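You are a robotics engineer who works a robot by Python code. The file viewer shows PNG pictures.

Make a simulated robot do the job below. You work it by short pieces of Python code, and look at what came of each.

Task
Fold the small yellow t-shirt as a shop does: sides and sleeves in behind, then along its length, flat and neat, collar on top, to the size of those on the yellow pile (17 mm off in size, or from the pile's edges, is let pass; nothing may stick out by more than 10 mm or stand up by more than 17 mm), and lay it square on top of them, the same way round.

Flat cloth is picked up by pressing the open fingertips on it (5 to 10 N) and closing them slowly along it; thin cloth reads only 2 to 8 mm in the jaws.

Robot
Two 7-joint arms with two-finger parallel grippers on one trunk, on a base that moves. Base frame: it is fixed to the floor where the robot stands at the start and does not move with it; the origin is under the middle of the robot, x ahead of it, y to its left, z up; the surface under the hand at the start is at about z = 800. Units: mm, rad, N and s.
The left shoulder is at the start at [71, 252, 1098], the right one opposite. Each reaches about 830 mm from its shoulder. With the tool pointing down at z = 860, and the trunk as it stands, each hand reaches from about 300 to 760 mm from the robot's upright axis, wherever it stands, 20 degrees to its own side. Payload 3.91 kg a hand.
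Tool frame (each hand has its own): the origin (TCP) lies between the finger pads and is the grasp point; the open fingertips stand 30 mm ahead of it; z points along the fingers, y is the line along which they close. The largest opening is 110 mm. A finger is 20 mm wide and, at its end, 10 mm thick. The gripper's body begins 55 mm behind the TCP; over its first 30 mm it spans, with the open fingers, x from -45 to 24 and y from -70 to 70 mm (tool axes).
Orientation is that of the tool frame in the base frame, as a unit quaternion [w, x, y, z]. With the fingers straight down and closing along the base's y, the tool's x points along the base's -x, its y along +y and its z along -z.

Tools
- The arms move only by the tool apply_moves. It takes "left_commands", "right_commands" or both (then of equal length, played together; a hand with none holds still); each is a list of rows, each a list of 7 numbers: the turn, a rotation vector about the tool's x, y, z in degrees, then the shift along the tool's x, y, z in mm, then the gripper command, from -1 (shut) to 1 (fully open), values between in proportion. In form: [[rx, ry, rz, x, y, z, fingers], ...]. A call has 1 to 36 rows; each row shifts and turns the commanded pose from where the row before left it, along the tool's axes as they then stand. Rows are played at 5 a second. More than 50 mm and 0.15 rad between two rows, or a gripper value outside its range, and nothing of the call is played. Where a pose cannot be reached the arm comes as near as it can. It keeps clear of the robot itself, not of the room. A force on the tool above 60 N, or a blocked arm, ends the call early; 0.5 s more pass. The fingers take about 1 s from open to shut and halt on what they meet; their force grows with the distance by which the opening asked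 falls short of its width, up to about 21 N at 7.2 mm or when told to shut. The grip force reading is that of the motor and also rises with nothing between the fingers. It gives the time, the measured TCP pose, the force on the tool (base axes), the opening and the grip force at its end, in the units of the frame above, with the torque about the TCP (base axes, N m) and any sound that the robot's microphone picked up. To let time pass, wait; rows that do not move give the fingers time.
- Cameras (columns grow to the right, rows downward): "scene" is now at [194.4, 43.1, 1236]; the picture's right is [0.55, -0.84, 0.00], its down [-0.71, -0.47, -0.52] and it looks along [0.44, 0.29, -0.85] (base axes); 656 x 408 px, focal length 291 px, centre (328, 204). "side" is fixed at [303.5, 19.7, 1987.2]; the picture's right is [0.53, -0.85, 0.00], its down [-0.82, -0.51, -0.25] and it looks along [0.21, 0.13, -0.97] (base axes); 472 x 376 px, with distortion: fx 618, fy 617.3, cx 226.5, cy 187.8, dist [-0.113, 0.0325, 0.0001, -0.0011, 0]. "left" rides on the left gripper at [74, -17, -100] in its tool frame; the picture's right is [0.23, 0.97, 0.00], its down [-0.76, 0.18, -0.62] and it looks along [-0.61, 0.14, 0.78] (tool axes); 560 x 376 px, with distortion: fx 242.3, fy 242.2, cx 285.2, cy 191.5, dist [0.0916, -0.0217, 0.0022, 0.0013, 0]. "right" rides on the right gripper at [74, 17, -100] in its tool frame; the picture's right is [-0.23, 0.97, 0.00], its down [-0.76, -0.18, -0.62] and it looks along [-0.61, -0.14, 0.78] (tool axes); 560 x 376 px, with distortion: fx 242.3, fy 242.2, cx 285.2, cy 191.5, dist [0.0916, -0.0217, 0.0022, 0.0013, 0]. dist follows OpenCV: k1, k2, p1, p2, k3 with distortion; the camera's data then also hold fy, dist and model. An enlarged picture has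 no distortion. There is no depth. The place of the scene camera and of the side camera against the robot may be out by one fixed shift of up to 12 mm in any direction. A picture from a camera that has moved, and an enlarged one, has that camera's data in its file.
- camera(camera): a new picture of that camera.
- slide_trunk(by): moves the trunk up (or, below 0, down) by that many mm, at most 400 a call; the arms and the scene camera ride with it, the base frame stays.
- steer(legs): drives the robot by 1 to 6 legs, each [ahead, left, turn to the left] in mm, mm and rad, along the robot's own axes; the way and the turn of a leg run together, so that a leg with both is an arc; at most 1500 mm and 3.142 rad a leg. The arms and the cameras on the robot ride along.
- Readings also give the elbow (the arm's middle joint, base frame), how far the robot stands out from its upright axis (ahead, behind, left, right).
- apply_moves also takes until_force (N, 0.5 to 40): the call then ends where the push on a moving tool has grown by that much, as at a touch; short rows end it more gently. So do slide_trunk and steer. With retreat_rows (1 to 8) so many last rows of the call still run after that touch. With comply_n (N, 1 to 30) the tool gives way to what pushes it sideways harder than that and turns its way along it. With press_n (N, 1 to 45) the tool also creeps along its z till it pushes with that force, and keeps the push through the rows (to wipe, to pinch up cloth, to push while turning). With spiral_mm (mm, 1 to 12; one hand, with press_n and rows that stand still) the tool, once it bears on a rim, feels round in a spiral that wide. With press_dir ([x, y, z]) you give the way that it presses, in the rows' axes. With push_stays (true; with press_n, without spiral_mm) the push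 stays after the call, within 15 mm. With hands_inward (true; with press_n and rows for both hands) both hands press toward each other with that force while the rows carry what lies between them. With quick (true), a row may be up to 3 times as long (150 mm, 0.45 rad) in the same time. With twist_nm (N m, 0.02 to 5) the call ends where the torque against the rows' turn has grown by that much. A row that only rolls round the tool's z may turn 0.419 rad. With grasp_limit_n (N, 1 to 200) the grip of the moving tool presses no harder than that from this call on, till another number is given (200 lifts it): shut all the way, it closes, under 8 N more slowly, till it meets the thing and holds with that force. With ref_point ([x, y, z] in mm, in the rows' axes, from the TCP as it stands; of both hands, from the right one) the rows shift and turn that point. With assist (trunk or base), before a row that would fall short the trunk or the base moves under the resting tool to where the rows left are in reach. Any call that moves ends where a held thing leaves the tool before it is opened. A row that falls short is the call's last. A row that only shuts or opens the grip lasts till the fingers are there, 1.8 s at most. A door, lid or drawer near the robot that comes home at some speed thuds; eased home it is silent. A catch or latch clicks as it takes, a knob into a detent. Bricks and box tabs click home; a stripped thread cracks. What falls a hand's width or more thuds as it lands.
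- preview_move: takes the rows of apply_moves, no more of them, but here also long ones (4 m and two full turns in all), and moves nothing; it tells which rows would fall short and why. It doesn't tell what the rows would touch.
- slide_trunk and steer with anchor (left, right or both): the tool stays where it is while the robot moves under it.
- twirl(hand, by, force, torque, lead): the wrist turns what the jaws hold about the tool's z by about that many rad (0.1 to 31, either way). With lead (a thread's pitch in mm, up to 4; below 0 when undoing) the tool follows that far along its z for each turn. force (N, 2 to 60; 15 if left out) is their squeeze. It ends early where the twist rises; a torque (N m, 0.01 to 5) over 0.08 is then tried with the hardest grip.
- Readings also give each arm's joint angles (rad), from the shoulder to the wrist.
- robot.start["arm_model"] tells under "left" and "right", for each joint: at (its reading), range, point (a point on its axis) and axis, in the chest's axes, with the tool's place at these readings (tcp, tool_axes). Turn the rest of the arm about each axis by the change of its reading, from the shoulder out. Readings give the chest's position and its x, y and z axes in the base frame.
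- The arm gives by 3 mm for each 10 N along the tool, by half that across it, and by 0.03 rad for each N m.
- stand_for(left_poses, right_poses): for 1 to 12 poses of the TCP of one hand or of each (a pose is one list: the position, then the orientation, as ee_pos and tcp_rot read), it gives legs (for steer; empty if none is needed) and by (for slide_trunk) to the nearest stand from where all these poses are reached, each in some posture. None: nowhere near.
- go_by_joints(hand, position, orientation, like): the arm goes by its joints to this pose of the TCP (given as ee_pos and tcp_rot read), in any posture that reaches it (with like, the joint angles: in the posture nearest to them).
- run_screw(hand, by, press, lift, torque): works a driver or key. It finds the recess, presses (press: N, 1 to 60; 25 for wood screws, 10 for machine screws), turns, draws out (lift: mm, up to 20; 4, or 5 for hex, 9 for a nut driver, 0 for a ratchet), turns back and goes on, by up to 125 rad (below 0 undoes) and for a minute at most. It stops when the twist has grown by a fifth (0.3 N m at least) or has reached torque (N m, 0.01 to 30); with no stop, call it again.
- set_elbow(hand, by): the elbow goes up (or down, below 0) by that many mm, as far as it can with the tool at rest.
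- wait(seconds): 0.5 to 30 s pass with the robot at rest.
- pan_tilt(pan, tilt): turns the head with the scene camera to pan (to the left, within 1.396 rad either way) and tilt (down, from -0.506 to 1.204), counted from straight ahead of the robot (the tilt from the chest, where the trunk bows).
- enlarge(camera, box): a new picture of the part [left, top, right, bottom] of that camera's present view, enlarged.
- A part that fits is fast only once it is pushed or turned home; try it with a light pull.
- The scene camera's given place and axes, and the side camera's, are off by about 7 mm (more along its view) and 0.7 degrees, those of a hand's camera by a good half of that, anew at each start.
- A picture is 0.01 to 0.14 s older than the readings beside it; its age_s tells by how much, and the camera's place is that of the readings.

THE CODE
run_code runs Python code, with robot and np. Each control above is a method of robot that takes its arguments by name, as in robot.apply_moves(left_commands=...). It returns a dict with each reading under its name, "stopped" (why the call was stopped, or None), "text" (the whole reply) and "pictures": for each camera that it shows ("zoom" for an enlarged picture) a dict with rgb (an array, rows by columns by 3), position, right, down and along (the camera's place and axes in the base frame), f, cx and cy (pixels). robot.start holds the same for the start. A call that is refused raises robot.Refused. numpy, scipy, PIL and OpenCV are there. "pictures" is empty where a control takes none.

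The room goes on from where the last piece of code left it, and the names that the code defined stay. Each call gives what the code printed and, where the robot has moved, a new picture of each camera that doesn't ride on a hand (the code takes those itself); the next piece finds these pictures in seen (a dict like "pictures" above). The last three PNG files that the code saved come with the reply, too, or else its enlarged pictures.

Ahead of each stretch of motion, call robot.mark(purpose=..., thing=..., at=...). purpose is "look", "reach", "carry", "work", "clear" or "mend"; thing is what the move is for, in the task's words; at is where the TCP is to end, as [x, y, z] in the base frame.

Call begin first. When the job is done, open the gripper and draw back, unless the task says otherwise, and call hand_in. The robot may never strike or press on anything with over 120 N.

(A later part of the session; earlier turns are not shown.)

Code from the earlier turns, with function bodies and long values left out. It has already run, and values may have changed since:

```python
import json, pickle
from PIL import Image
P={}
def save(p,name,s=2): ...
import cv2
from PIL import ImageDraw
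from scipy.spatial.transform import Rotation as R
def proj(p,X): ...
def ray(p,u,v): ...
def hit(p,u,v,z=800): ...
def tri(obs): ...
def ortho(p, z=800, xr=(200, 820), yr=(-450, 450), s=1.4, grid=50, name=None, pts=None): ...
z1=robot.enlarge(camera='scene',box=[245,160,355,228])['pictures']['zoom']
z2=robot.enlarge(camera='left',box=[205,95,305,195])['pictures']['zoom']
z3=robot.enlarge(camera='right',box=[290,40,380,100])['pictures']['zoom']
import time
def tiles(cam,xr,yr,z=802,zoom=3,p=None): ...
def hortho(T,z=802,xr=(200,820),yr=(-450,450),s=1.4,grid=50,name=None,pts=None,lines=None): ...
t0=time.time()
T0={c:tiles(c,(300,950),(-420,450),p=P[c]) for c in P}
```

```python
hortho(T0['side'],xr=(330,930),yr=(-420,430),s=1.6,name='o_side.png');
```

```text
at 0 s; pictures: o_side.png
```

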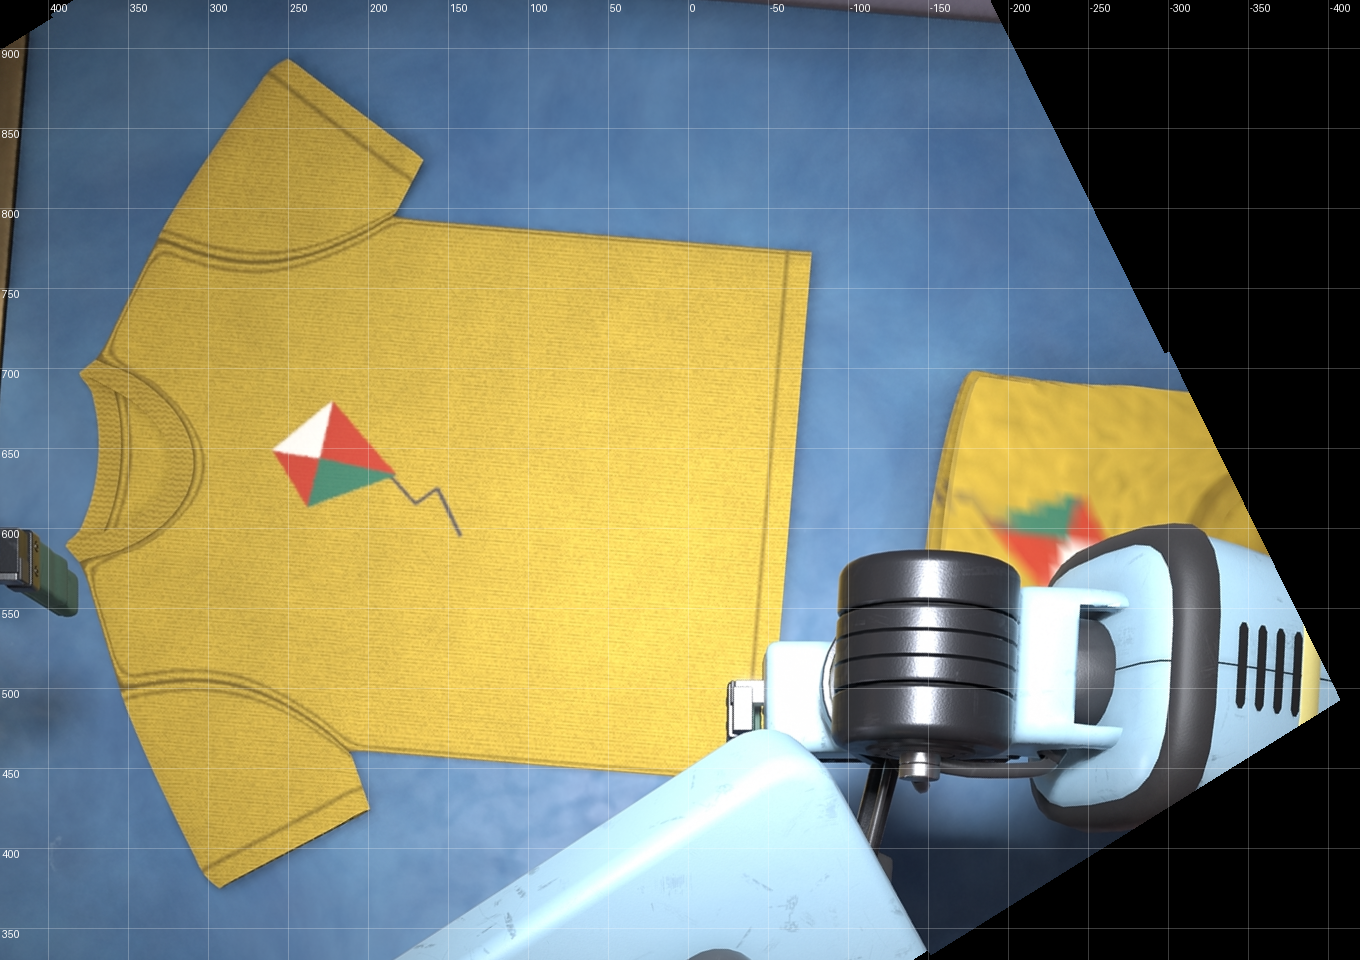

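```python
from scipy.optimize import least_squares
O={'scene':dict(cf=(87,389),cn=(72,560),kt=(276,465),kf=(336,416),kn=(310,521),kb=(398,489),kc=(323,472),te=(462,550),t1=(418,518),t2=(440,504),hf=(814,270),hn=(765,801),an=(352,767),af=(399,235),nl=(370,826),nh=(222,901),fh=(297,73),fl=(427,174),
   Pkn=(1074,580),Pkf=(1108,478),Pkc=(1088,522),Pff=(1005,347),Pfn=(960,645)),
'side':dict(cf=(80,373),cn=(66,545),kt=(273,451),kf=(333,401),kn=(307,507),kb=(396,475),kc=(320,458),te=(461,536),t1=(416,503),t2=(438,489),hf=(811,253),an=(351,751),af=(395,217),nl=(370,809),nh=(219,888),fh=(288,59),fl=(423,160),
   Pkf=(1080,497),Pkc=(1068,538),Pff=(975,372)),
'left':dict(cf=(57,375),cn=(43,550),kt=(254,453),kb=(380,477),te=(446,540),t1=(400,506),t2=(423,492),hf=(809,249)),
'right':dict(kt=(241,452),kf=(303,401),kn=(277,509),kb=(367,477),kc=(290,460),te=(434,539),t1=(388,505),t2=(411,492),hf=(790,252),hn=(746,791),an=(325,760),
   Pkn=(1047,585),Pkf=(1078,477),Pkc=(1060,523),Pff=(972,344),Pfn=(930,650))}
def o2w(c,r,z=802,xr=(330,930),yr=(-420,430),s=1.6): return np.array([xr[1]-r/s,yr[1]-c/s,z])
def adj(p,d):
    # d: shift (3) and turn (3) in the camera's own axes
    q=dict(p);A=np.stack([p['right'],p['down'],p['along']],1)
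    q['position']=p['position']+A@d[:3];B=A@R.from_rotvec(d[3:]).as_matrix()
    q['right'],q['down'],q['along']=B.T;return q
cams=list(O);names=sorted({n for c in O for n in O[c]})
rays={c:{n:(lambda d:d/np.linalg.norm(d))(o2w(*O[c][n])-P[c]['position']) for n in O[c]} for c in cams}
def unpack(v): return {c:v[6*i:6*i+6] for i,c in enumerate(cams)},dict(zip(names,v[25:].reshape(-1,3))),v[24]
def res(v):
    D,X,z0=unpack(v);r=[]
    for c in cams:
        p=P[c];A=np.stack([p['right'],p['down'],p['along']],1);pos=p['position']+A@D[c][:3];Rw=A@R.from_rotvec(D[c][3:]).as_matrix()@np.linalg.inv(A)
        for n,d in rays[c].items(): r+=list(np.cross(X[n]-pos,Rw@d)/(1.5 if n[0]=='P' else .6))
        sp,sr=(7,.009) if c in('scene','side') else (3.5,.006)
        r+=list(D[c][:3]/sp)+list(D[c][3:]/sr)
    for n in names:
        if n[0]!='P': r.append((X[n][2]-z0)/(2.5 if n in('fl','fh','nl','nh') else 1))
    r.append((z0-803)/5)
    return np.array(r)
v0=np.r_[np.zeros(24),802,np.concatenate([o2w(*next(O[c][n] for c in cams if n in O[c])) for n in names])]
sol=least_squares(res,v0,x_scale='jac');DC,XP,z0=unpack(sol.x)
np.set_printoptions(precision=3,suppress=True)
print('z0',z0,'cost',sol.cost)
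for c in cams: print(c,DC[c][:3],np.degrees(DC[c][3:]))
for n in names: print(n,XP[n].round(1))
```

```text
z0 804.8458337669919 cost 18.28655918427027
scene [-3.157 -7.922 -2.572] [ 0.068 -0.712 -0.197]
side [-6.761  0.622 -5.164] [ 0.089 -0.356  0.119]
left [-3.151 -1.639  1.797] [0.182 0.327 0.254]
right [ 0.505 -0.899  0.932] [ 0.205 -0.226 -0.03 ]
Pff [ 677.9 -165.   837.2]
Pfn [ 505.  -142.2  838.2]
Pkc [ 579.3 -218.1  833.9]
Pkf [ 602.7 -226.2  837.1]
Pkn [ 540.4 -206.4  840.5]
af [787.5 195.9 804.3]
an [453.1 223.3 804.2]
cf [690.4 393.2 804.4]
cn [582.7 402.  804.5]
fh [886.6 261.7 805.3]
fl [822.8 178.1 805.7]
hf [764.1 -64.8 805.1]
hn [432.8 -37.2 804.7]
kb [626.3 195.1 805.3]
kc [636.9 242.6 805.2]
kf [672.7 234.6 805. ]
kn [606.4 250.7 805.2]
kt [641.4 272.2 805.3]
nh [368.  306.1 803.4]
nl [416.9 212.  802.8]
t1 [608.9 182.6 805. ]
t2 [617.4 168.7 804.9]
te [588.1 154.5 805.2]
at 0 s; pictures: none, as the robot has not moved
```

```python
ims=[]
for c in ['scene','right','side']:
    hortho([adj(p,DC[c]) for p in T0[c]],z=837,xr=(440,720),yr=(-390,-100),s=3,grid=20,name=f'p_{c}.png')
```

```text
at 0 s; pictures: p_scene.png, p_right.png, p_side.png
```

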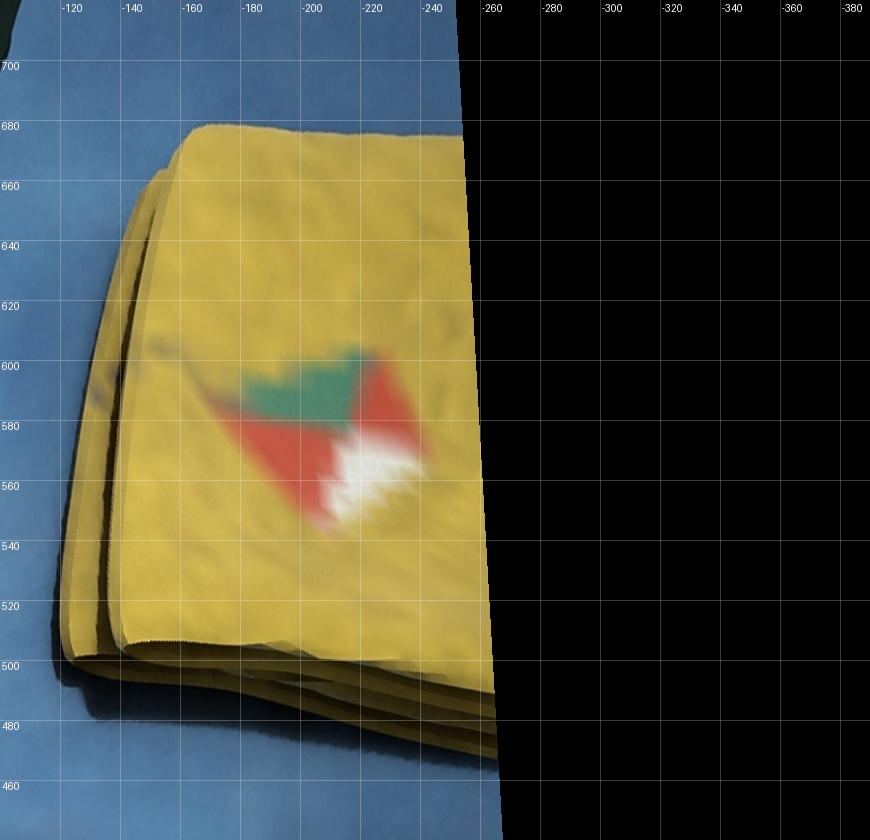

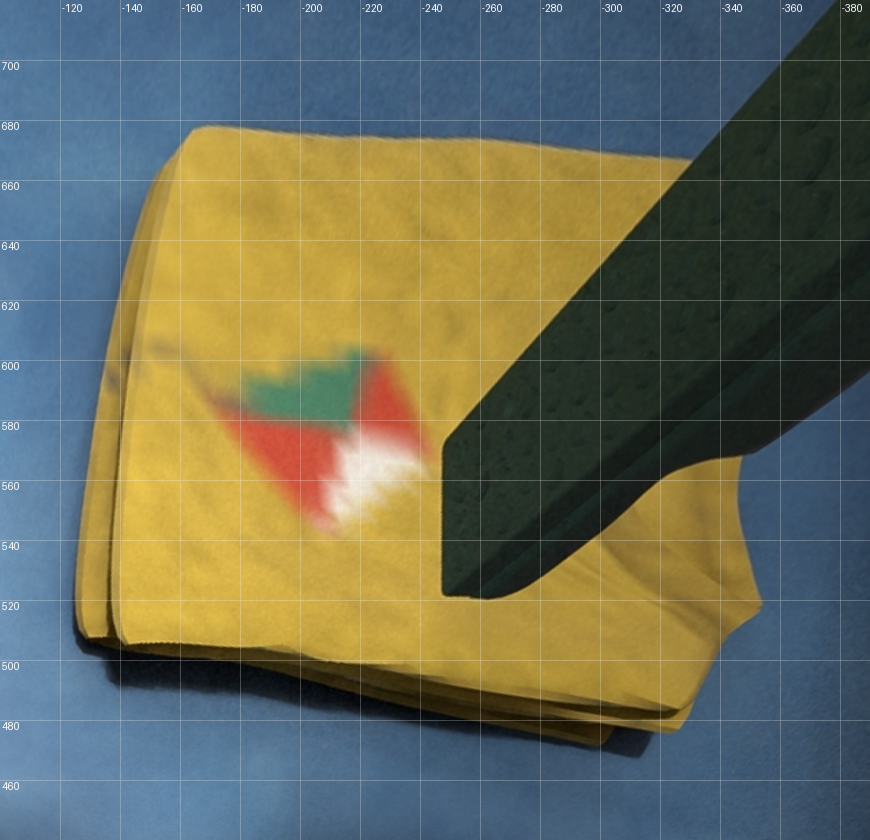

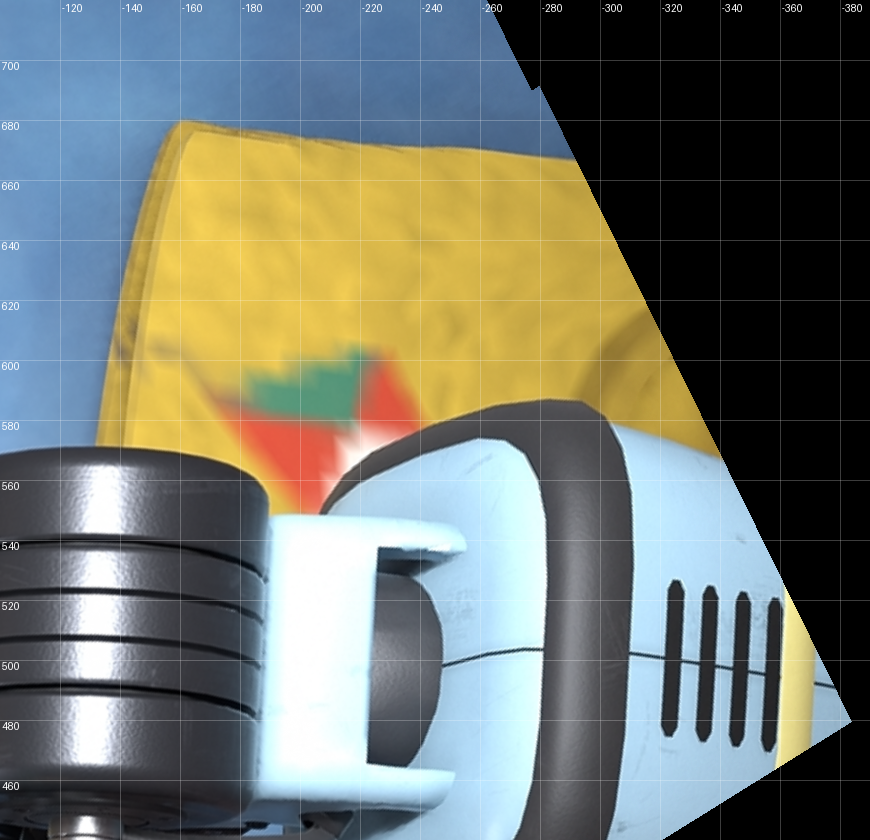

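```python
z1=robot.enlarge(camera='scene',box=[140,0,340,125])['pictures']['zoom']
z2=robot.enlarge(camera='left',box=[270,50,560,250])['pictures']['zoom']
z3=robot.enlarge(camera='side',box=[0,0,220,175])['pictures']['zoom']
save(z1,'z1.png',2);save(z2,'z2.png',2);save(z3,'z3.png',2)
ZZ=[adj(z1,DC['scene']),adj(z2,DC['left']),adj(z3,DC['side'])]
```

```text
at 0 s; pictures: z1.png, z2.png, z3.png
```

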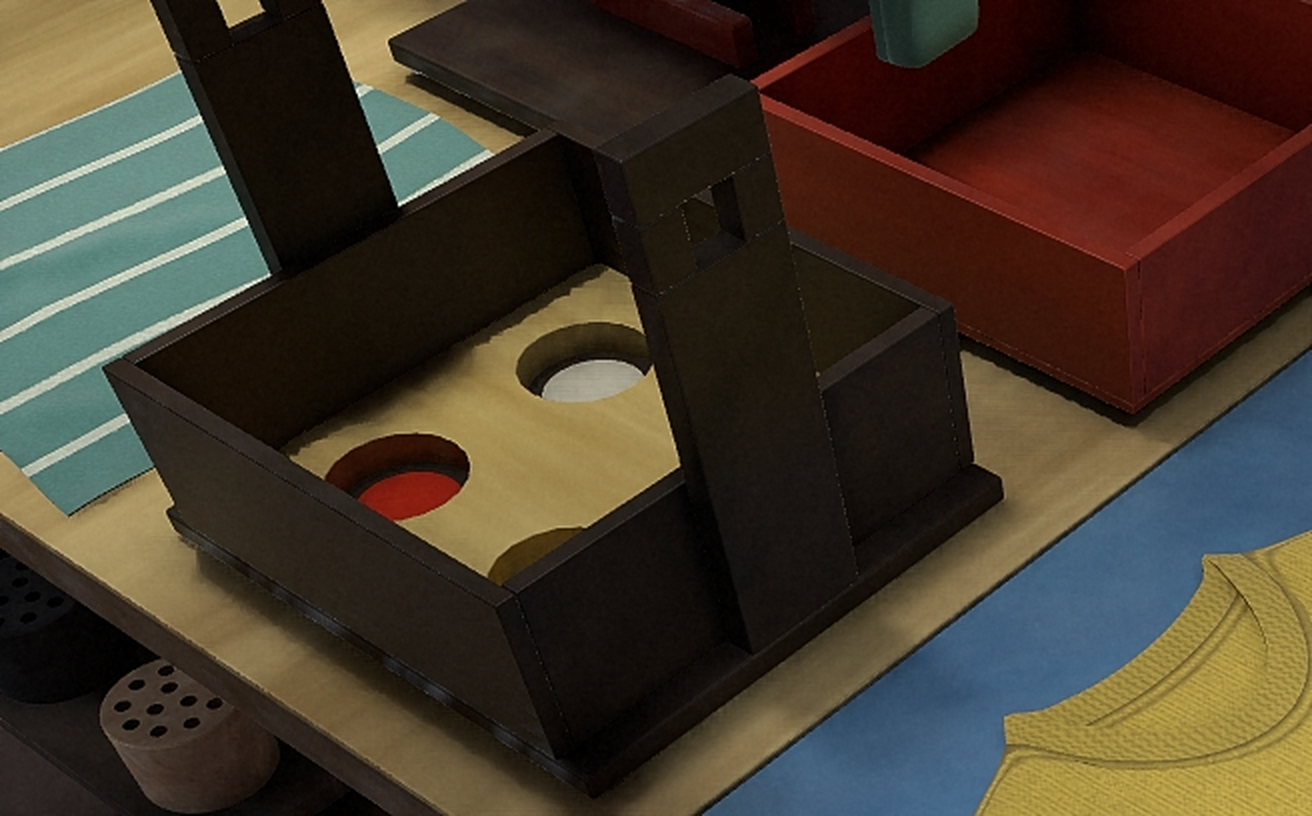

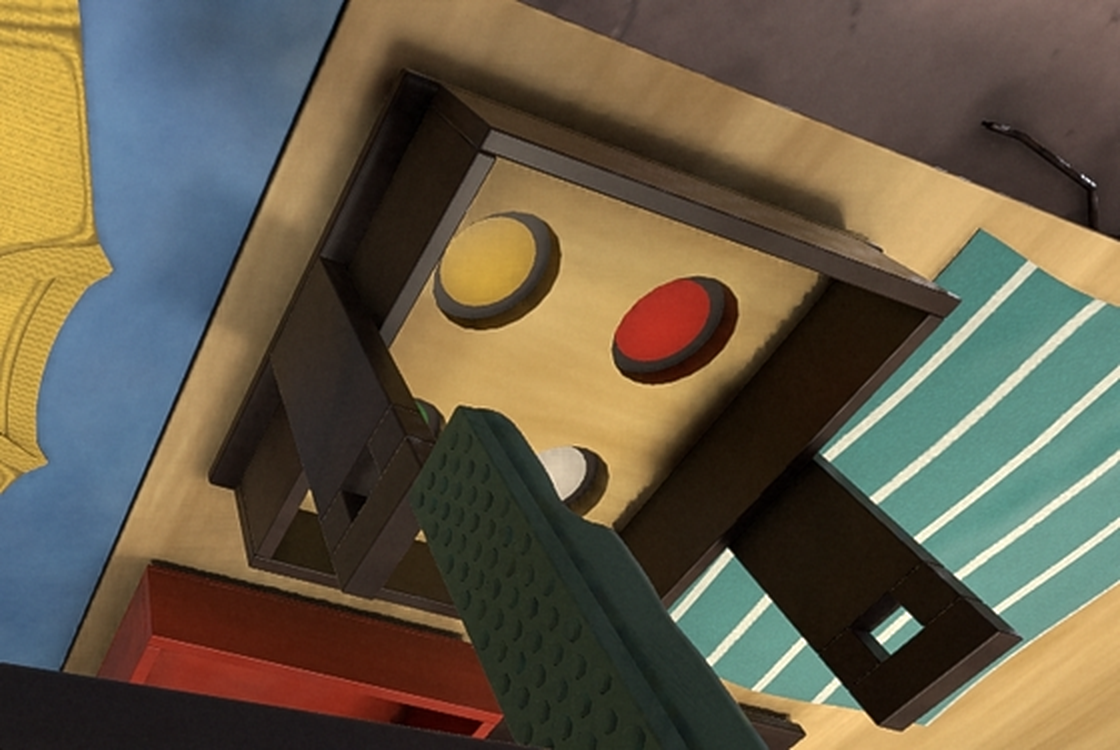

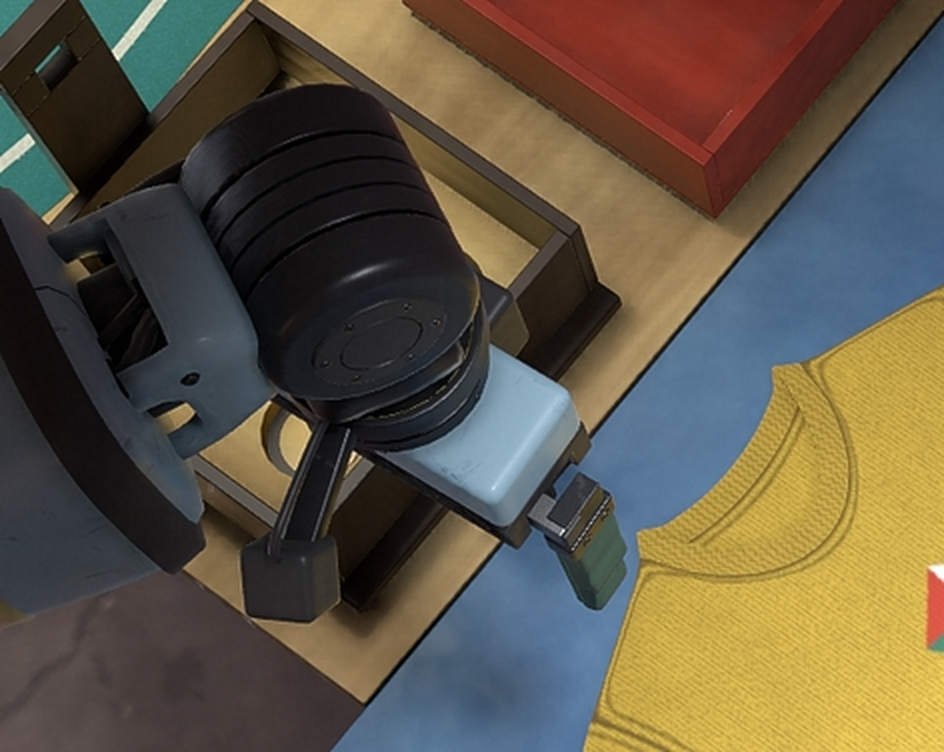

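```python
def tz(*a): return tri([(ZZ[i],u/2,v/2) for i,u,v in a])
print('upright top near',tz((0,622,162),(1,405,436)))
print('upright top far',tz((0,756,84),(1,340,586)))
print('box corner top',tz((0,497,606),(1,490,128)))
print('base near',tz((0,590,782),(1,404,69)))
print('base far',tz((0,1002,480),(1,208,475),(2,620,297)))
from scipy.spatial.transform import Slerp
def q2R(q): return R.from_quat([q[1],q[2],q[3],q[0]])
def R2q(r): q=r.as_quat(); return [q[3],q[0],q[1],q[2]]
R0=R.from_matrix(np.array([[-1,0,0],[0,1,0],[0,0,-1.]]))
def ori(yaw,lean=0,lean_dir=0):
    # yaw about base z (deg); the wrist leans by lean (deg) toward the azimuth lean_dir (deg)
    a=np.radians(lean_dir);ax=np.array([-np.sin(a),np.cos(a),0])
    return R.from_rotvec(ax*np.radians(lean))*R.from_euler('z',yaw,degrees=True)*R0
TIP=30.
def tcp_of(tip,r): return np.asarray(tip,float)-r.apply([0,0,TIP])
S=dict(robot.start)
def cur(h): return np.array(S[h+'_ee_pos'],float),q2R(S[h+'_tcp_rot'])
def curtip(h): p,r=cur(h); return p+r.apply([0,0,TIP])
def gcmd(w): return float(np.clip(w/55.-1,-1,1))
def rows_of(h,path,start=None):
    p,r=start or cur(h);out=[]
    for tip,r2,w in path:
        p2=tcp_of(tip,r2)
        out.append([*np.degrees((r.inv()*r2).as_rotvec()).tolist(),*r.inv().apply(p2-p).tolist(),gcmd(w)]);p,r=p2,r2
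    return out
def show(r):
    global S
    S.update({k:v for k,v in r.items() if k not in('pictures','text')})
    print('t',r.get('t'),'stopped',r['stopped'])
    for h in('left','right'):
        print(h,'tip',curtip(h).round(1),'F',S[h+'_ft_force'],'w',S[h+'_width'],'gf',S[h+'_gripper_force'],'q',S[h+'_joint angles'],'elbow',S[h+'_elbow'])
    return r
ang=np.radians(4.8);EU=np.array([np.sin(ang),np.cos(ang),0]);EW=np.array([np.cos(ang),-np.sin(ang),0]);H0=np.array([598.5,-51,0]);EZ=np.array([0,0,1.])
def sp(u,w,z): return H0+u*EU+w*EW+z*EZ
for yl in(-94.8,85.2):
    L=[(sp(400,-92,850),ori(yl),45),(sp(400,-92,803),ori(yl),45),(sp(400,-30,965),ori(yl),0),(sp(400,-200,808),ori(yl,25,175.2),0),(sp(400,-28,803),ori(yl),45),(sp(400,-28,808),ori(yl,22,-4.8),45)]
    Rr=[(t-380*EU,r*ori(yl).inv()*ori(-94.8),w) for t,r,w in L]
    r=robot.preview_move(left_commands=rows_of('left',L),right_commands=rows_of('right',Rr));print(r['text'])
```

```text
upright top near (array([536.548, 468.281, 984.438]), [1.7082485577356097, 1.7082485577353552])
upright top far (array([597.34 , 476.843, 976.984]), [1.050236812186569, 1.0502368121866201])
box corner top (array([477.426, 503.95 , 873.103]), [0.09136126815034078, 0.09136126815031406])
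base near (array([476.335, 489.437, 812.458]), [0.06671833007246465, 0.0667183300724576])
base far (array([678.615, 475.622, 809.388]), [1.120993371894099, 2.7054506079983627, 1.6811737601625183])
left hand would fall short: row 6 (row 6: joint 1, 2 at its end (1 is at the shoulder); short by 4.0 mm and 0.105 rad; another posture of the arm reaches the last pose; with assist the robot looks for a place from which the rows are in reach)
left hand would fall short: row 6 (row 6: joint 1, 2 at its end (1 is at the shoulder); short by 4.0 mm and 0.105 rad; another posture of the arm reaches the last pose; with assist the robot looks for a place from which the rows are in reach)
at 0 s; pictures: scene, side
```

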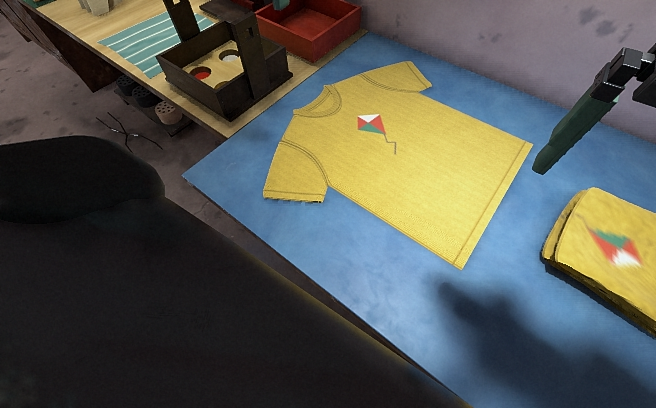

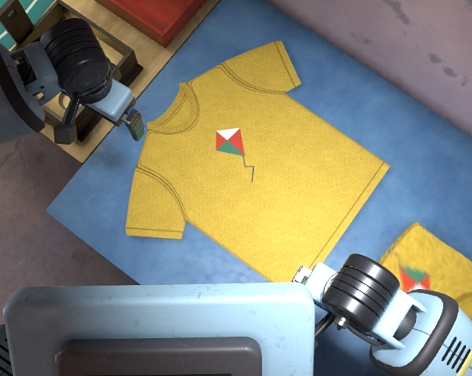

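```python
AM=robot.start['arm_model']
def chest(): return np.array(S['chest position'],float),np.array(S['chest axes'],float).T
def fk(h,q,ch=None):
    m=AM[h];Rm=np.eye(3);t=np.zeros(3);pts=[]
    for i in range(7):
        p=np.array(m['point'][i]);pts.append(Rm@p+t)
        Ri=R.from_rotvec(np.array(m['axis'][i])*(q[i]-m['at'][i])).as_matrix()
        t=Rm@(p-Ri@p)+t;Rm=Rm@Ri
    c,A=ch or chest()
    return c+A@(Rm@np.array(m['tcp'])+t),A@Rm@np.array(m['tool_axes']).T,[c+A@p for p in pts]
def ik(h,tip,r,q0,ch=None,wq=1.0,wl=0.):
    rg=np.array(AM[h]['range']);p=tcp_of(tip,r);mid=rg.mean(1);half=(rg[:,1]-rg[:,0])/2
    def f(q):
        a,b,_=fk(h,q,ch);return np.r_[a-p,200*(R.from_matrix(b)*r.inv()).as_rotvec(),wq*(q-q0),wl*((q-mid)/half)**6]
    s=least_squares(f,np.clip(q0,rg[:,0]+.03,rg[:,1]-.03),bounds=(rg[:,0]+.02,rg[:,1]-.02))
    return s.x,np.linalg.norm(s.fun[:6])
for h in('left','right'): print(fk(h,S[h+'_joint angles'])[0])
for u,v in[(243,548),(250,612),(310,621),(340,600),(337,540)]: print('cam cube',(hit(ZZ[2],u/2,v/2,1215)-cur('left')[0]).round(0))
def track(h,path,q=None,n=6,wl=3):
    q=np.array(S[h+'_joint angles']) if q is None else q;t0,r0=curtip(h),cur(h)[1]
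    for t1,r1,*_ in path:
        sl=Slerp([0,1],R.concatenate([r0,r1]))
        for a in np.linspace(0,1,n+1)[1:]: q,e=ik(h,t0+(t1-t0)*a,sl(a),q,wl=wl)
        print(h,t1.round(0),'err %.1f'%e,q.round(2),'elbow',fk(h,q)[2][3].round(0));t0,r0=t1,r1
    return q
yl=-94.8
L=[(sp(400,-92,850),ori(yl),45),(sp(400,-92,803),ori(yl),45),(sp(400,-30,965),ori(yl),0),(sp(400,-210,808),ori(yl,25,175.2),0),(sp(400,-28,803),ori(yl),45),(sp(400,-190,963),ori(yl),45),(sp(400,-28,808),ori(yl,22,-4.8),45)]
Rr=[(t-380*EU,r,w) for t,r,w in L]
track('left',L+[(sp(215,-45,810),ori(-184.8)),(np.array([580,-30,1070.]),ori(-95)),(np.array([520,-330,1070.]),ori(-5)),(np.array([520,-140,850.]),ori(-5))])
track('right',Rr+[(sp(215,-195,810),ori(-184.8)),(np.array([580,-180,1070.]),ori(-95)),(np.array([670,-345,1070.]),ori(-5)),(np.array([670,-155,850.]),ori(-5))]);
```

```text
[ 493.631  377.032 1097.044]
[ 429.798  -71.964 1077.298]
cam cube [-80.  -2. 118.]
cam cube [-96. -16. 118.]
cam cube [-89. -34. 118.]
cam cube [-78. -38. 118.]
cam cube [-62. -26. 118.]
left [540. 355. 850.] err 0.0 [-0.65  2.24  0.91  1.64  1.81 -1.22 -1.04] elbow [ 285.  498. 1168.]
left [540. 355. 803.] err 0.0 [-0.72  2.27  0.85  1.61  1.79 -1.11 -1.04] elbow [ 297.  492. 1155.]
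left [602. 350. 965.] err 0.0 [-0.66  2.37  1.18  1.29  1.87 -1.54 -1.19] elbow [ 315.  463. 1186.]
left [423. 365. 808.] err 0.0 [-0.37  1.68  0.51  2.36  0.96 -0.98 -0.59] elbow [ 126.  581. 1109.]
left [604. 350. 803.] err 0.1 [-0.86  2.41  1.    1.29  1.84 -1.19 -1.18] elbow [ 334.  455. 1130.]
left [443. 363. 963.] err 0.0 [-0.15  2.03  0.74  2.    1.9  -1.44 -0.95] elbow [ 192.  541. 1214.]
left [604. 350. 808.] err 20.7 [-1.13  2.55  1.45  0.91  1.7  -1.7  -1.34] elbow [ 362.  414. 1070.]
left [572. 167. 810.] err 13.0 [-1.13  2.55  1.49  1.55  1.5  -1.4  -2.26] elbow [ 362.  414. 1071.]
left [ 580.  -30. 1070.] err 147.0 [-0.7   2.55  1.57  1.75  1.84 -1.22 -0.47] elbow [ 346.  414. 1198.]
left [ 520. -330. 1070.] err 355.2 [-0.78  2.55  1.57  2.03  1.72 -0.68  1.41] elbow [ 353.  414. 1176.]
left [ 520. -140.  850.] err 201.0 [-1.13  2.55  1.52  1.98  1.4  -0.91  1.33] elbow [ 362.  414. 1072.]
right [508. -23. 850.] err 0.0 [ 2.19  0.25 -1.77  1.58 -1.48  1.39 -0.18] elbow [ 400. -307. 1122.]
right [508. -23. 803.] err 0.0 [ 2.07  0.25 -1.76  1.55 -1.59  1.37 -0.18] elbow [ 401. -306. 1084.]
right [570. -29. 965.] err 0.0 [ 2.38  0.17 -1.76  1.25 -1.25  1.53 -0.44] elbow [ 392. -280. 1188.]
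right [391. -13. 808.] err 0.0 [ 2.18  0.15 -1.95  2.19 -2.08  1.47  0.65] elbow [ 404. -274. 1117.]
right [572. -29. 803.] err 0.0 [ 2.04  0.18 -1.73  1.25 -1.57  1.4  -0.41] elbow [ 403. -282. 1076.]
right [411. -15. 963.] err 0.0 [ 2.41  0.3  -1.65  1.89 -1.27  1.49  0.08] elbow [ 382. -322. 1199.]
right [572. -29. 808.] err 0.1 [ 2.04 -0.07 -1.87  0.62 -1.1   1.64 -0.83] elbow [ 400. -201. 1071.]
right [422. 180. 810.] err 0.1 [ 1.97 -0.3  -1.64  1.21 -1.67  1.49  1.61] elbow [ 377. -125. 1056.]
right [ 580. -180. 1070.] err 0.0 [ 2.59  0.47 -1.8   1.28 -1.15  1.7  -0.69] elbow [ 347. -377. 1239.]
right [ 670. -345. 1070.] err 0.3 [ 2.47  0.37 -1.87  0.49 -1.26  1.81 -2.95] elbow [ 372. -347. 1209.]
right [ 670. -155.  850.] err 0.0 [ 2.11  0.24 -1.74  0.86 -1.45  1.46 -2.45] elbow [ 401. -304. 1100.]
at 0 s; pictures: none, as the robot has not moved
```

```python
def pose7(tip,r): return [*tcp_of(tip,r).tolist(),*[float(a) for a in R2q(r)]]
Lp=[pose7([505,-365,1050],ori(-5.7,35,84)),pose7([528,-150,845],ori(-5.7,30,84))]
Rp=[pose7([635,-378,1050],ori(-5.7,35,84)),pose7([657,-163,845],ori(-5.7,30,84))]
print(robot.stand_for(left_poses=Lp,right_poses=Rp)['text'])
for x in(760,820,900): print(x,robot.stand_for(right_poses=[pose7([x,-252,803],ori(-95))])['text'])
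qL=np.array(S['left_joint angles'])
for tip in([540,345,900],[500,300,1040]):
    q1,e=ik('left',np.array(tip,float),ori(-94.8),np.array([2.3,.7,-1.9,1.6,1.8,-1.2,-1.]),wl=3);print(q1,e)
    for a in np.linspace(0,1,9):
        p,Rm,pts=fk('left',qL+(q1-qL)*a);print('  ',(p+30*Rm[:,2]).round(0),Rm[:,2].round(2),'elbow',pts[3].round(0))
```

```text
legs: [[225.0, -75.0, 0.0]]
by: 100.0
760 legs: [[225.0, 0.0, 0.0]]
by: 0.0
820 legs: [[150.0, 0.0, 0.0], [0.0, 0.0, 0.524]]
by: 0.0
900 legs: [[225.0, 0.0, 0.0], [0.0, 0.0, 0.524]]
by: 100.0
[ 2.315  0.97  -1.814  1.651  1.691 -1.502 -0.993] 0.00655313273244049
   [ 494.  377. 1067.] [ 0.01 -0.   -1.  ] elbow [ 213.  508. 1259.]
   [ 462.  475. 1066.] [ 0.06 -0.01 -1.  ] elbow [ 149.  541. 1246.]
   [ 428.  536. 1032.] [ 0.09 -0.08 -0.99] elbow [ 103.  566. 1207.]
   [413. 552. 977.] [ 0.1  -0.19 -0.98] elbow [  86.  581. 1155.]
   [423. 527. 922.] [ 0.08 -0.29 -0.95] elbow [  98.  585. 1105.]
   [451. 475. 885.] [ 0.04 -0.35 -0.94] elbow [ 137.  578. 1071.]
   [484. 414. 870.] [-0.02 -0.33 -0.94] elbow [ 189.  562. 1063.]
   [514. 365. 876.] [-0.04 -0.21 -0.98] elbow [ 242.  539. 1087.]
   [540. 345. 900.] [ 0. -0. -1.] elbow [ 280.  510. 1137.]
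[ 2.597  0.92  -1.764  1.731  1.903 -1.73  -0.846] 0.02796985615517407
   [ 494.  377. 1067.] [ 0.01 -0.   -1.  ] elbow [ 213.  508. 1259.]
   [ 454.  469. 1078.] [ 0.06 -0.03 -1.  ] elbow [ 143.  542. 1247.]
   [ 418.  519. 1055.] [ 0.1  -0.14 -0.99] elbow [  96.  567. 1206.]
   [ 406.  523. 1014.] [ 0.11 -0.28 -0.95] elbow [  82.  582. 1151.]
   [420. 488. 979.] [ 0.09 -0.4  -0.91] elbow [ 103.  584. 1103.]
   [448. 430. 966.] [ 0.03 -0.45 -0.89] elbow [ 149.  576. 1078.]
   [474. 367. 976.] [-0.04 -0.4  -0.91] elbow [ 205.  558. 1088.]
   [ 491.  318. 1002.] [-0.05 -0.25 -0.97] elbow [ 251.  531. 1132.]
   [ 500.  300. 1040.] [ 0. -0. -1.] elbow [ 271.  499. 1201.]
at 0 s; pictures: scene, side
```

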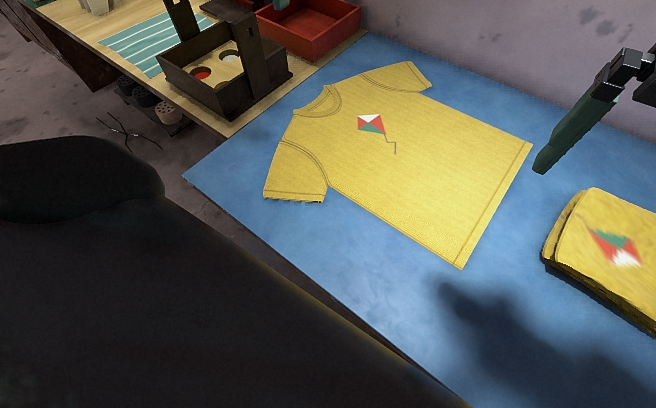

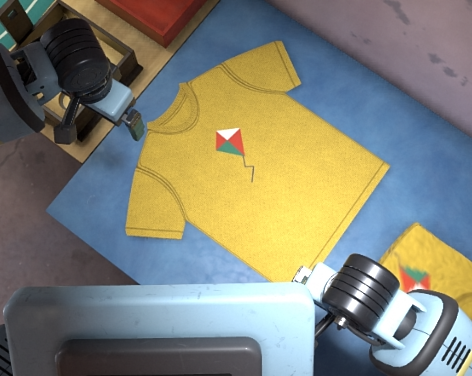

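```python
z1=robot.enlarge(camera='scene',box=[140,140,480,408])['pictures']['zoom']
z3=robot.enlarge(camera='side',box=[0,170,260,376])['pictures']['zoom']
g=lambda p:(255*(p['rgb']/255.)**.5).astype(np.uint8)
save(g(z1),'z1.png',2);save(g(z3),'z3.png',2);save(g(P['right']),'z2.png',2)
```

```text
at 0 s; pictures: z1.png, z3.png, z2.png
```

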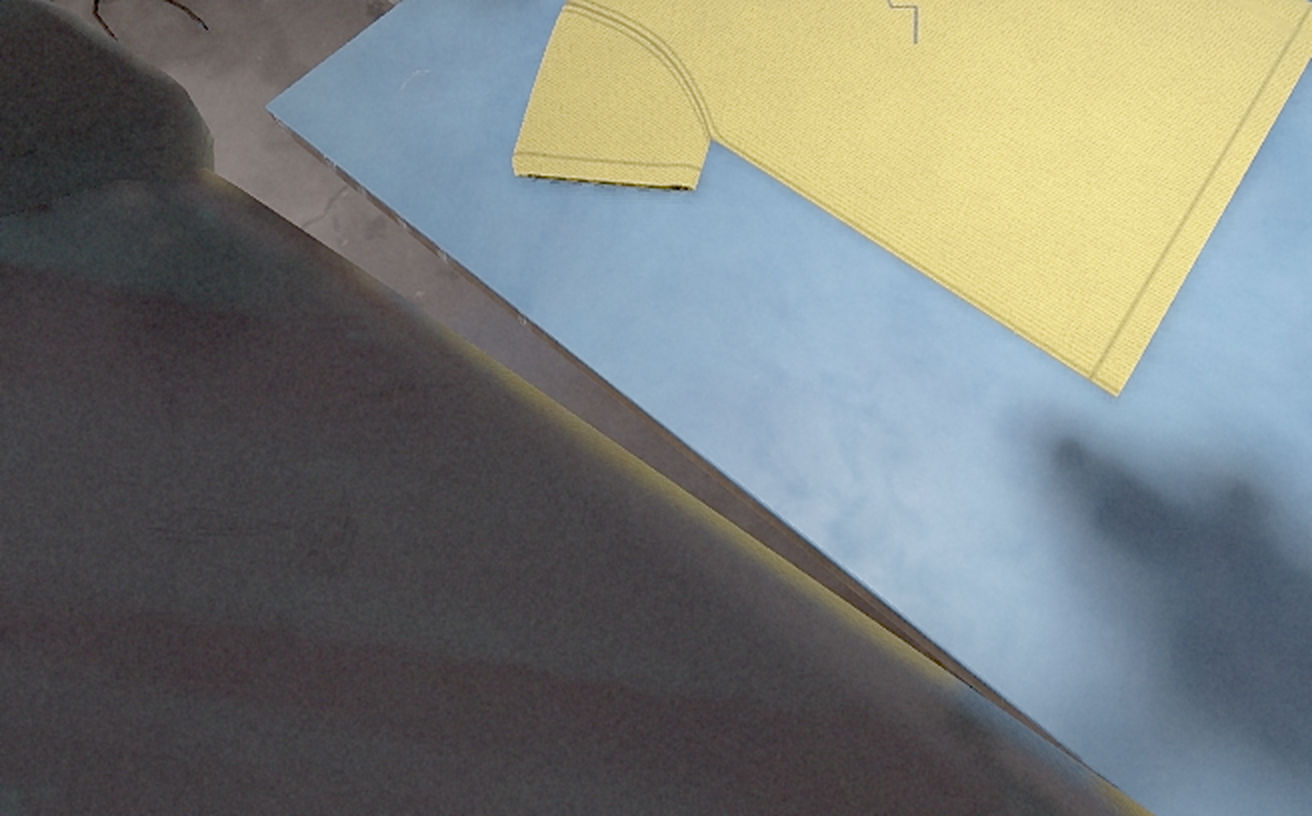

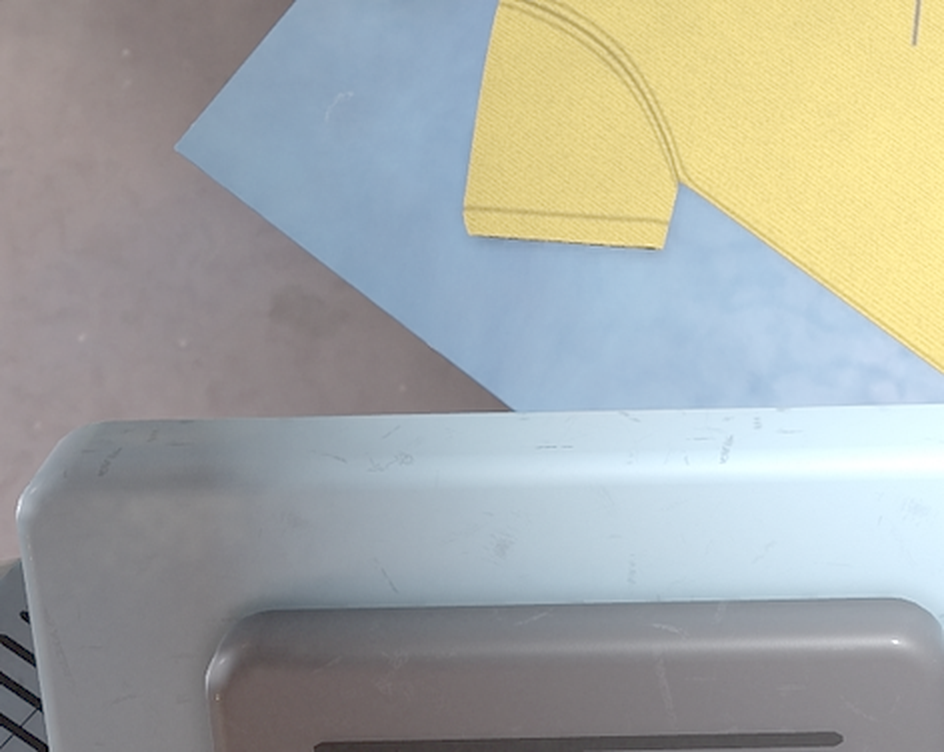

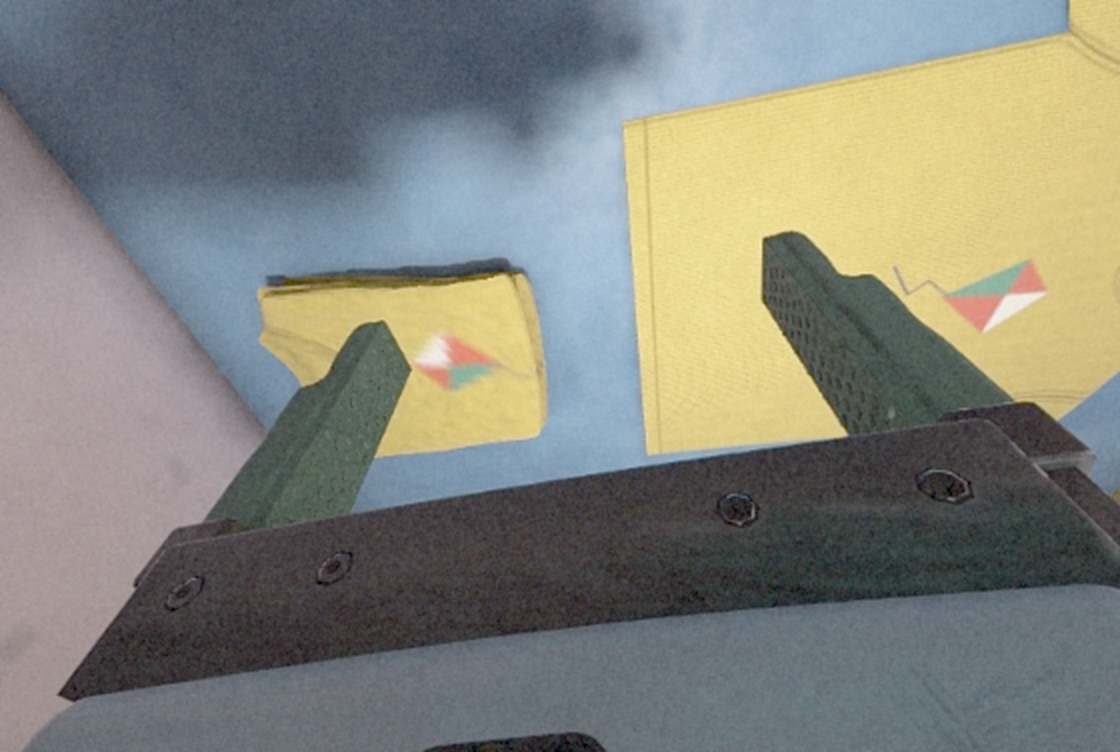

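```python
robot.mark(purpose='look',thing='the yellow pile and the wall beside it',at=[float(a) for a in cur('right')[0]])
r=show(robot.pan_tilt(pan=-0.25,tilt=0.9))
p=robot.camera(camera='scene')['pictures']['scene'];print({k:v for k,v in p.items() if k!='rgb'})
save(g(p),'s.png',2)
```

```text
t 1.6 stopped None
left tip [ 494.1  377.3 1066.8] F [0.2, -0.1, -0.1] w 109.9 gf 0.0 q [-0.105, 2.201, 0.826, 1.653, 2.073, -1.604, 0.522] elbow [213.0, 508.1, 1258.9]
right tip [ 430.   -71.7 1047. ] F [0.0, 0.0, 0.1] w 109.9 gf 0.0 q [2.25, 0.405, -1.23, 1.848, -1.318, 1.908, -1.627] elbow [383.0, -357.1, 1157.1]
{'position': array([ 213.5,  -21.9, 1246. ]), 'right': array([-0.248, -0.969,  0.   ]), 'down': array([-0.759,  0.195, -0.622]), 'along': array([ 0.602, -0.154, -0.783]), 'f': 290.7, 'cx': 328.0, 'cy': 204.0, 'age_s': 0.035}
at 2 s; pictures: scene, side, s.png
```

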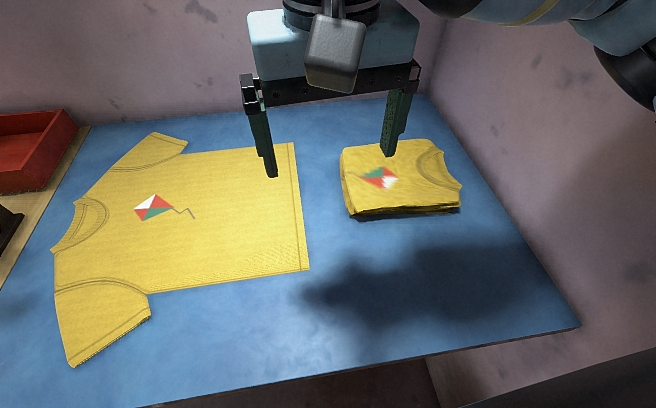

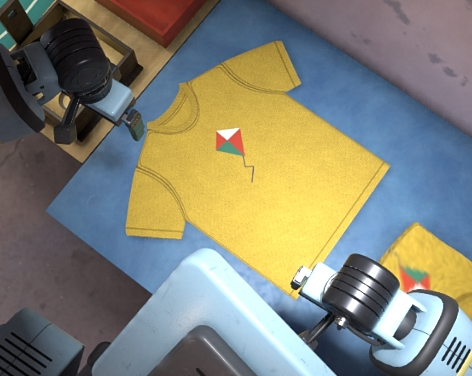

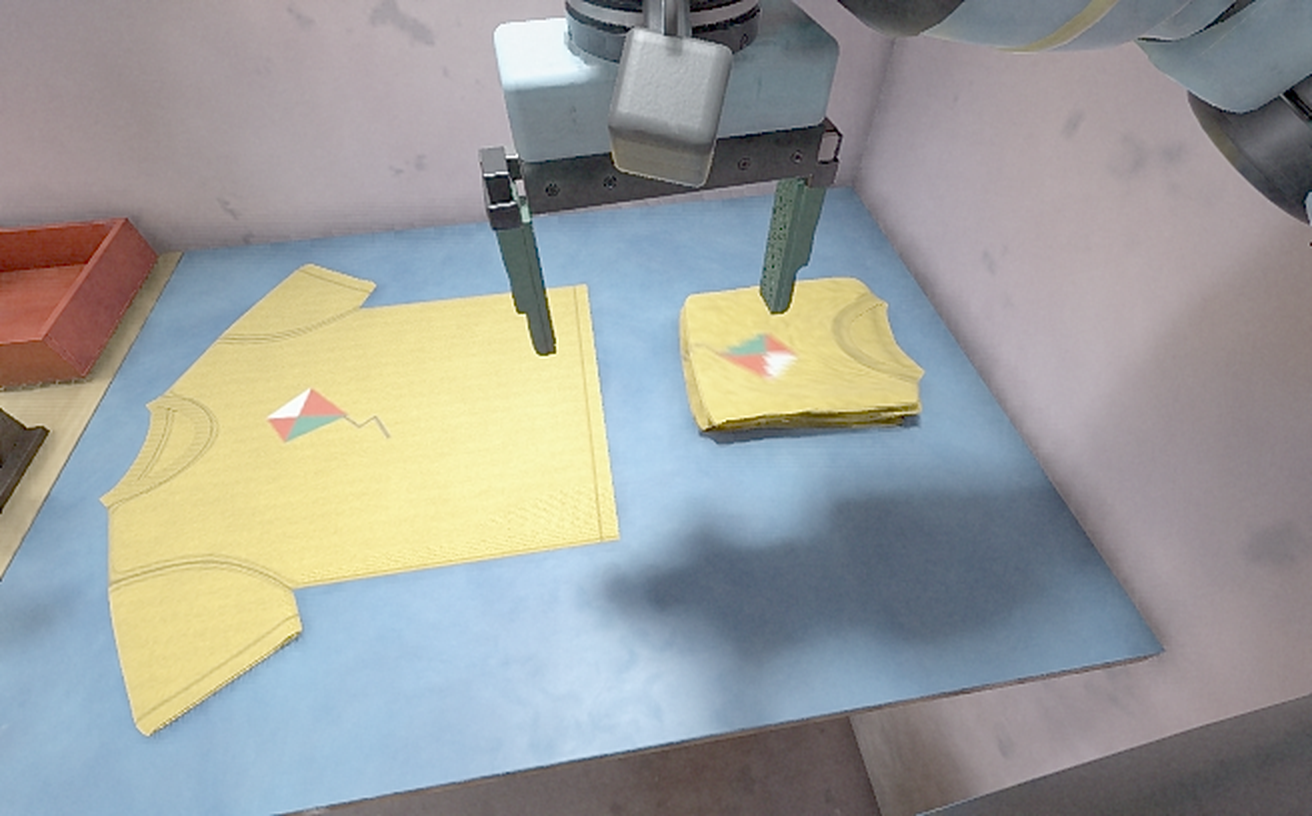

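```python
P1=p;pa=adj(p,DC['scene'])
for n,u,v,z in[('floor/wall',850,715,0),('floor/wall',882,815,0),('table near right',1163,650,801),('table far right',855,190,801),('table near edge',275,813,801),('hem near',619,540,804),('hem far',587,285,804),('collar near',101,499,804)]:
    print(n,hit(pa,u/2,v/2,z).round(0))
T1=tiles('scene',(440,720),(-400,-100),z=830,zoom=4,p=P1)
hortho([adj(q,DC['scene']) for q in T1],z=837,xr=(440,720),yr=(-390,-100),s=3,grid=20,name='p_scene.png')
z1=robot.enlarge(camera='scene',box=[325,128,475,222])['pictures']['zoom'];save(g(z1),'z1.png',2);ZP=adj(z1,DC['scene'])
```

```text
floor/wall [ 360. -432.    0.]
floor/wall [ 201. -416.    0.]
table near right [ 254. -412.  801.]
table far right [ 882. -468.  801.]
table near edge [306. 214. 801.]
hem near [437. -38. 804.]
hem far [768. -67. 804.]
collar near [586. 399. 804.]
at 2 s; pictures: p_scene.png, z1.png
```

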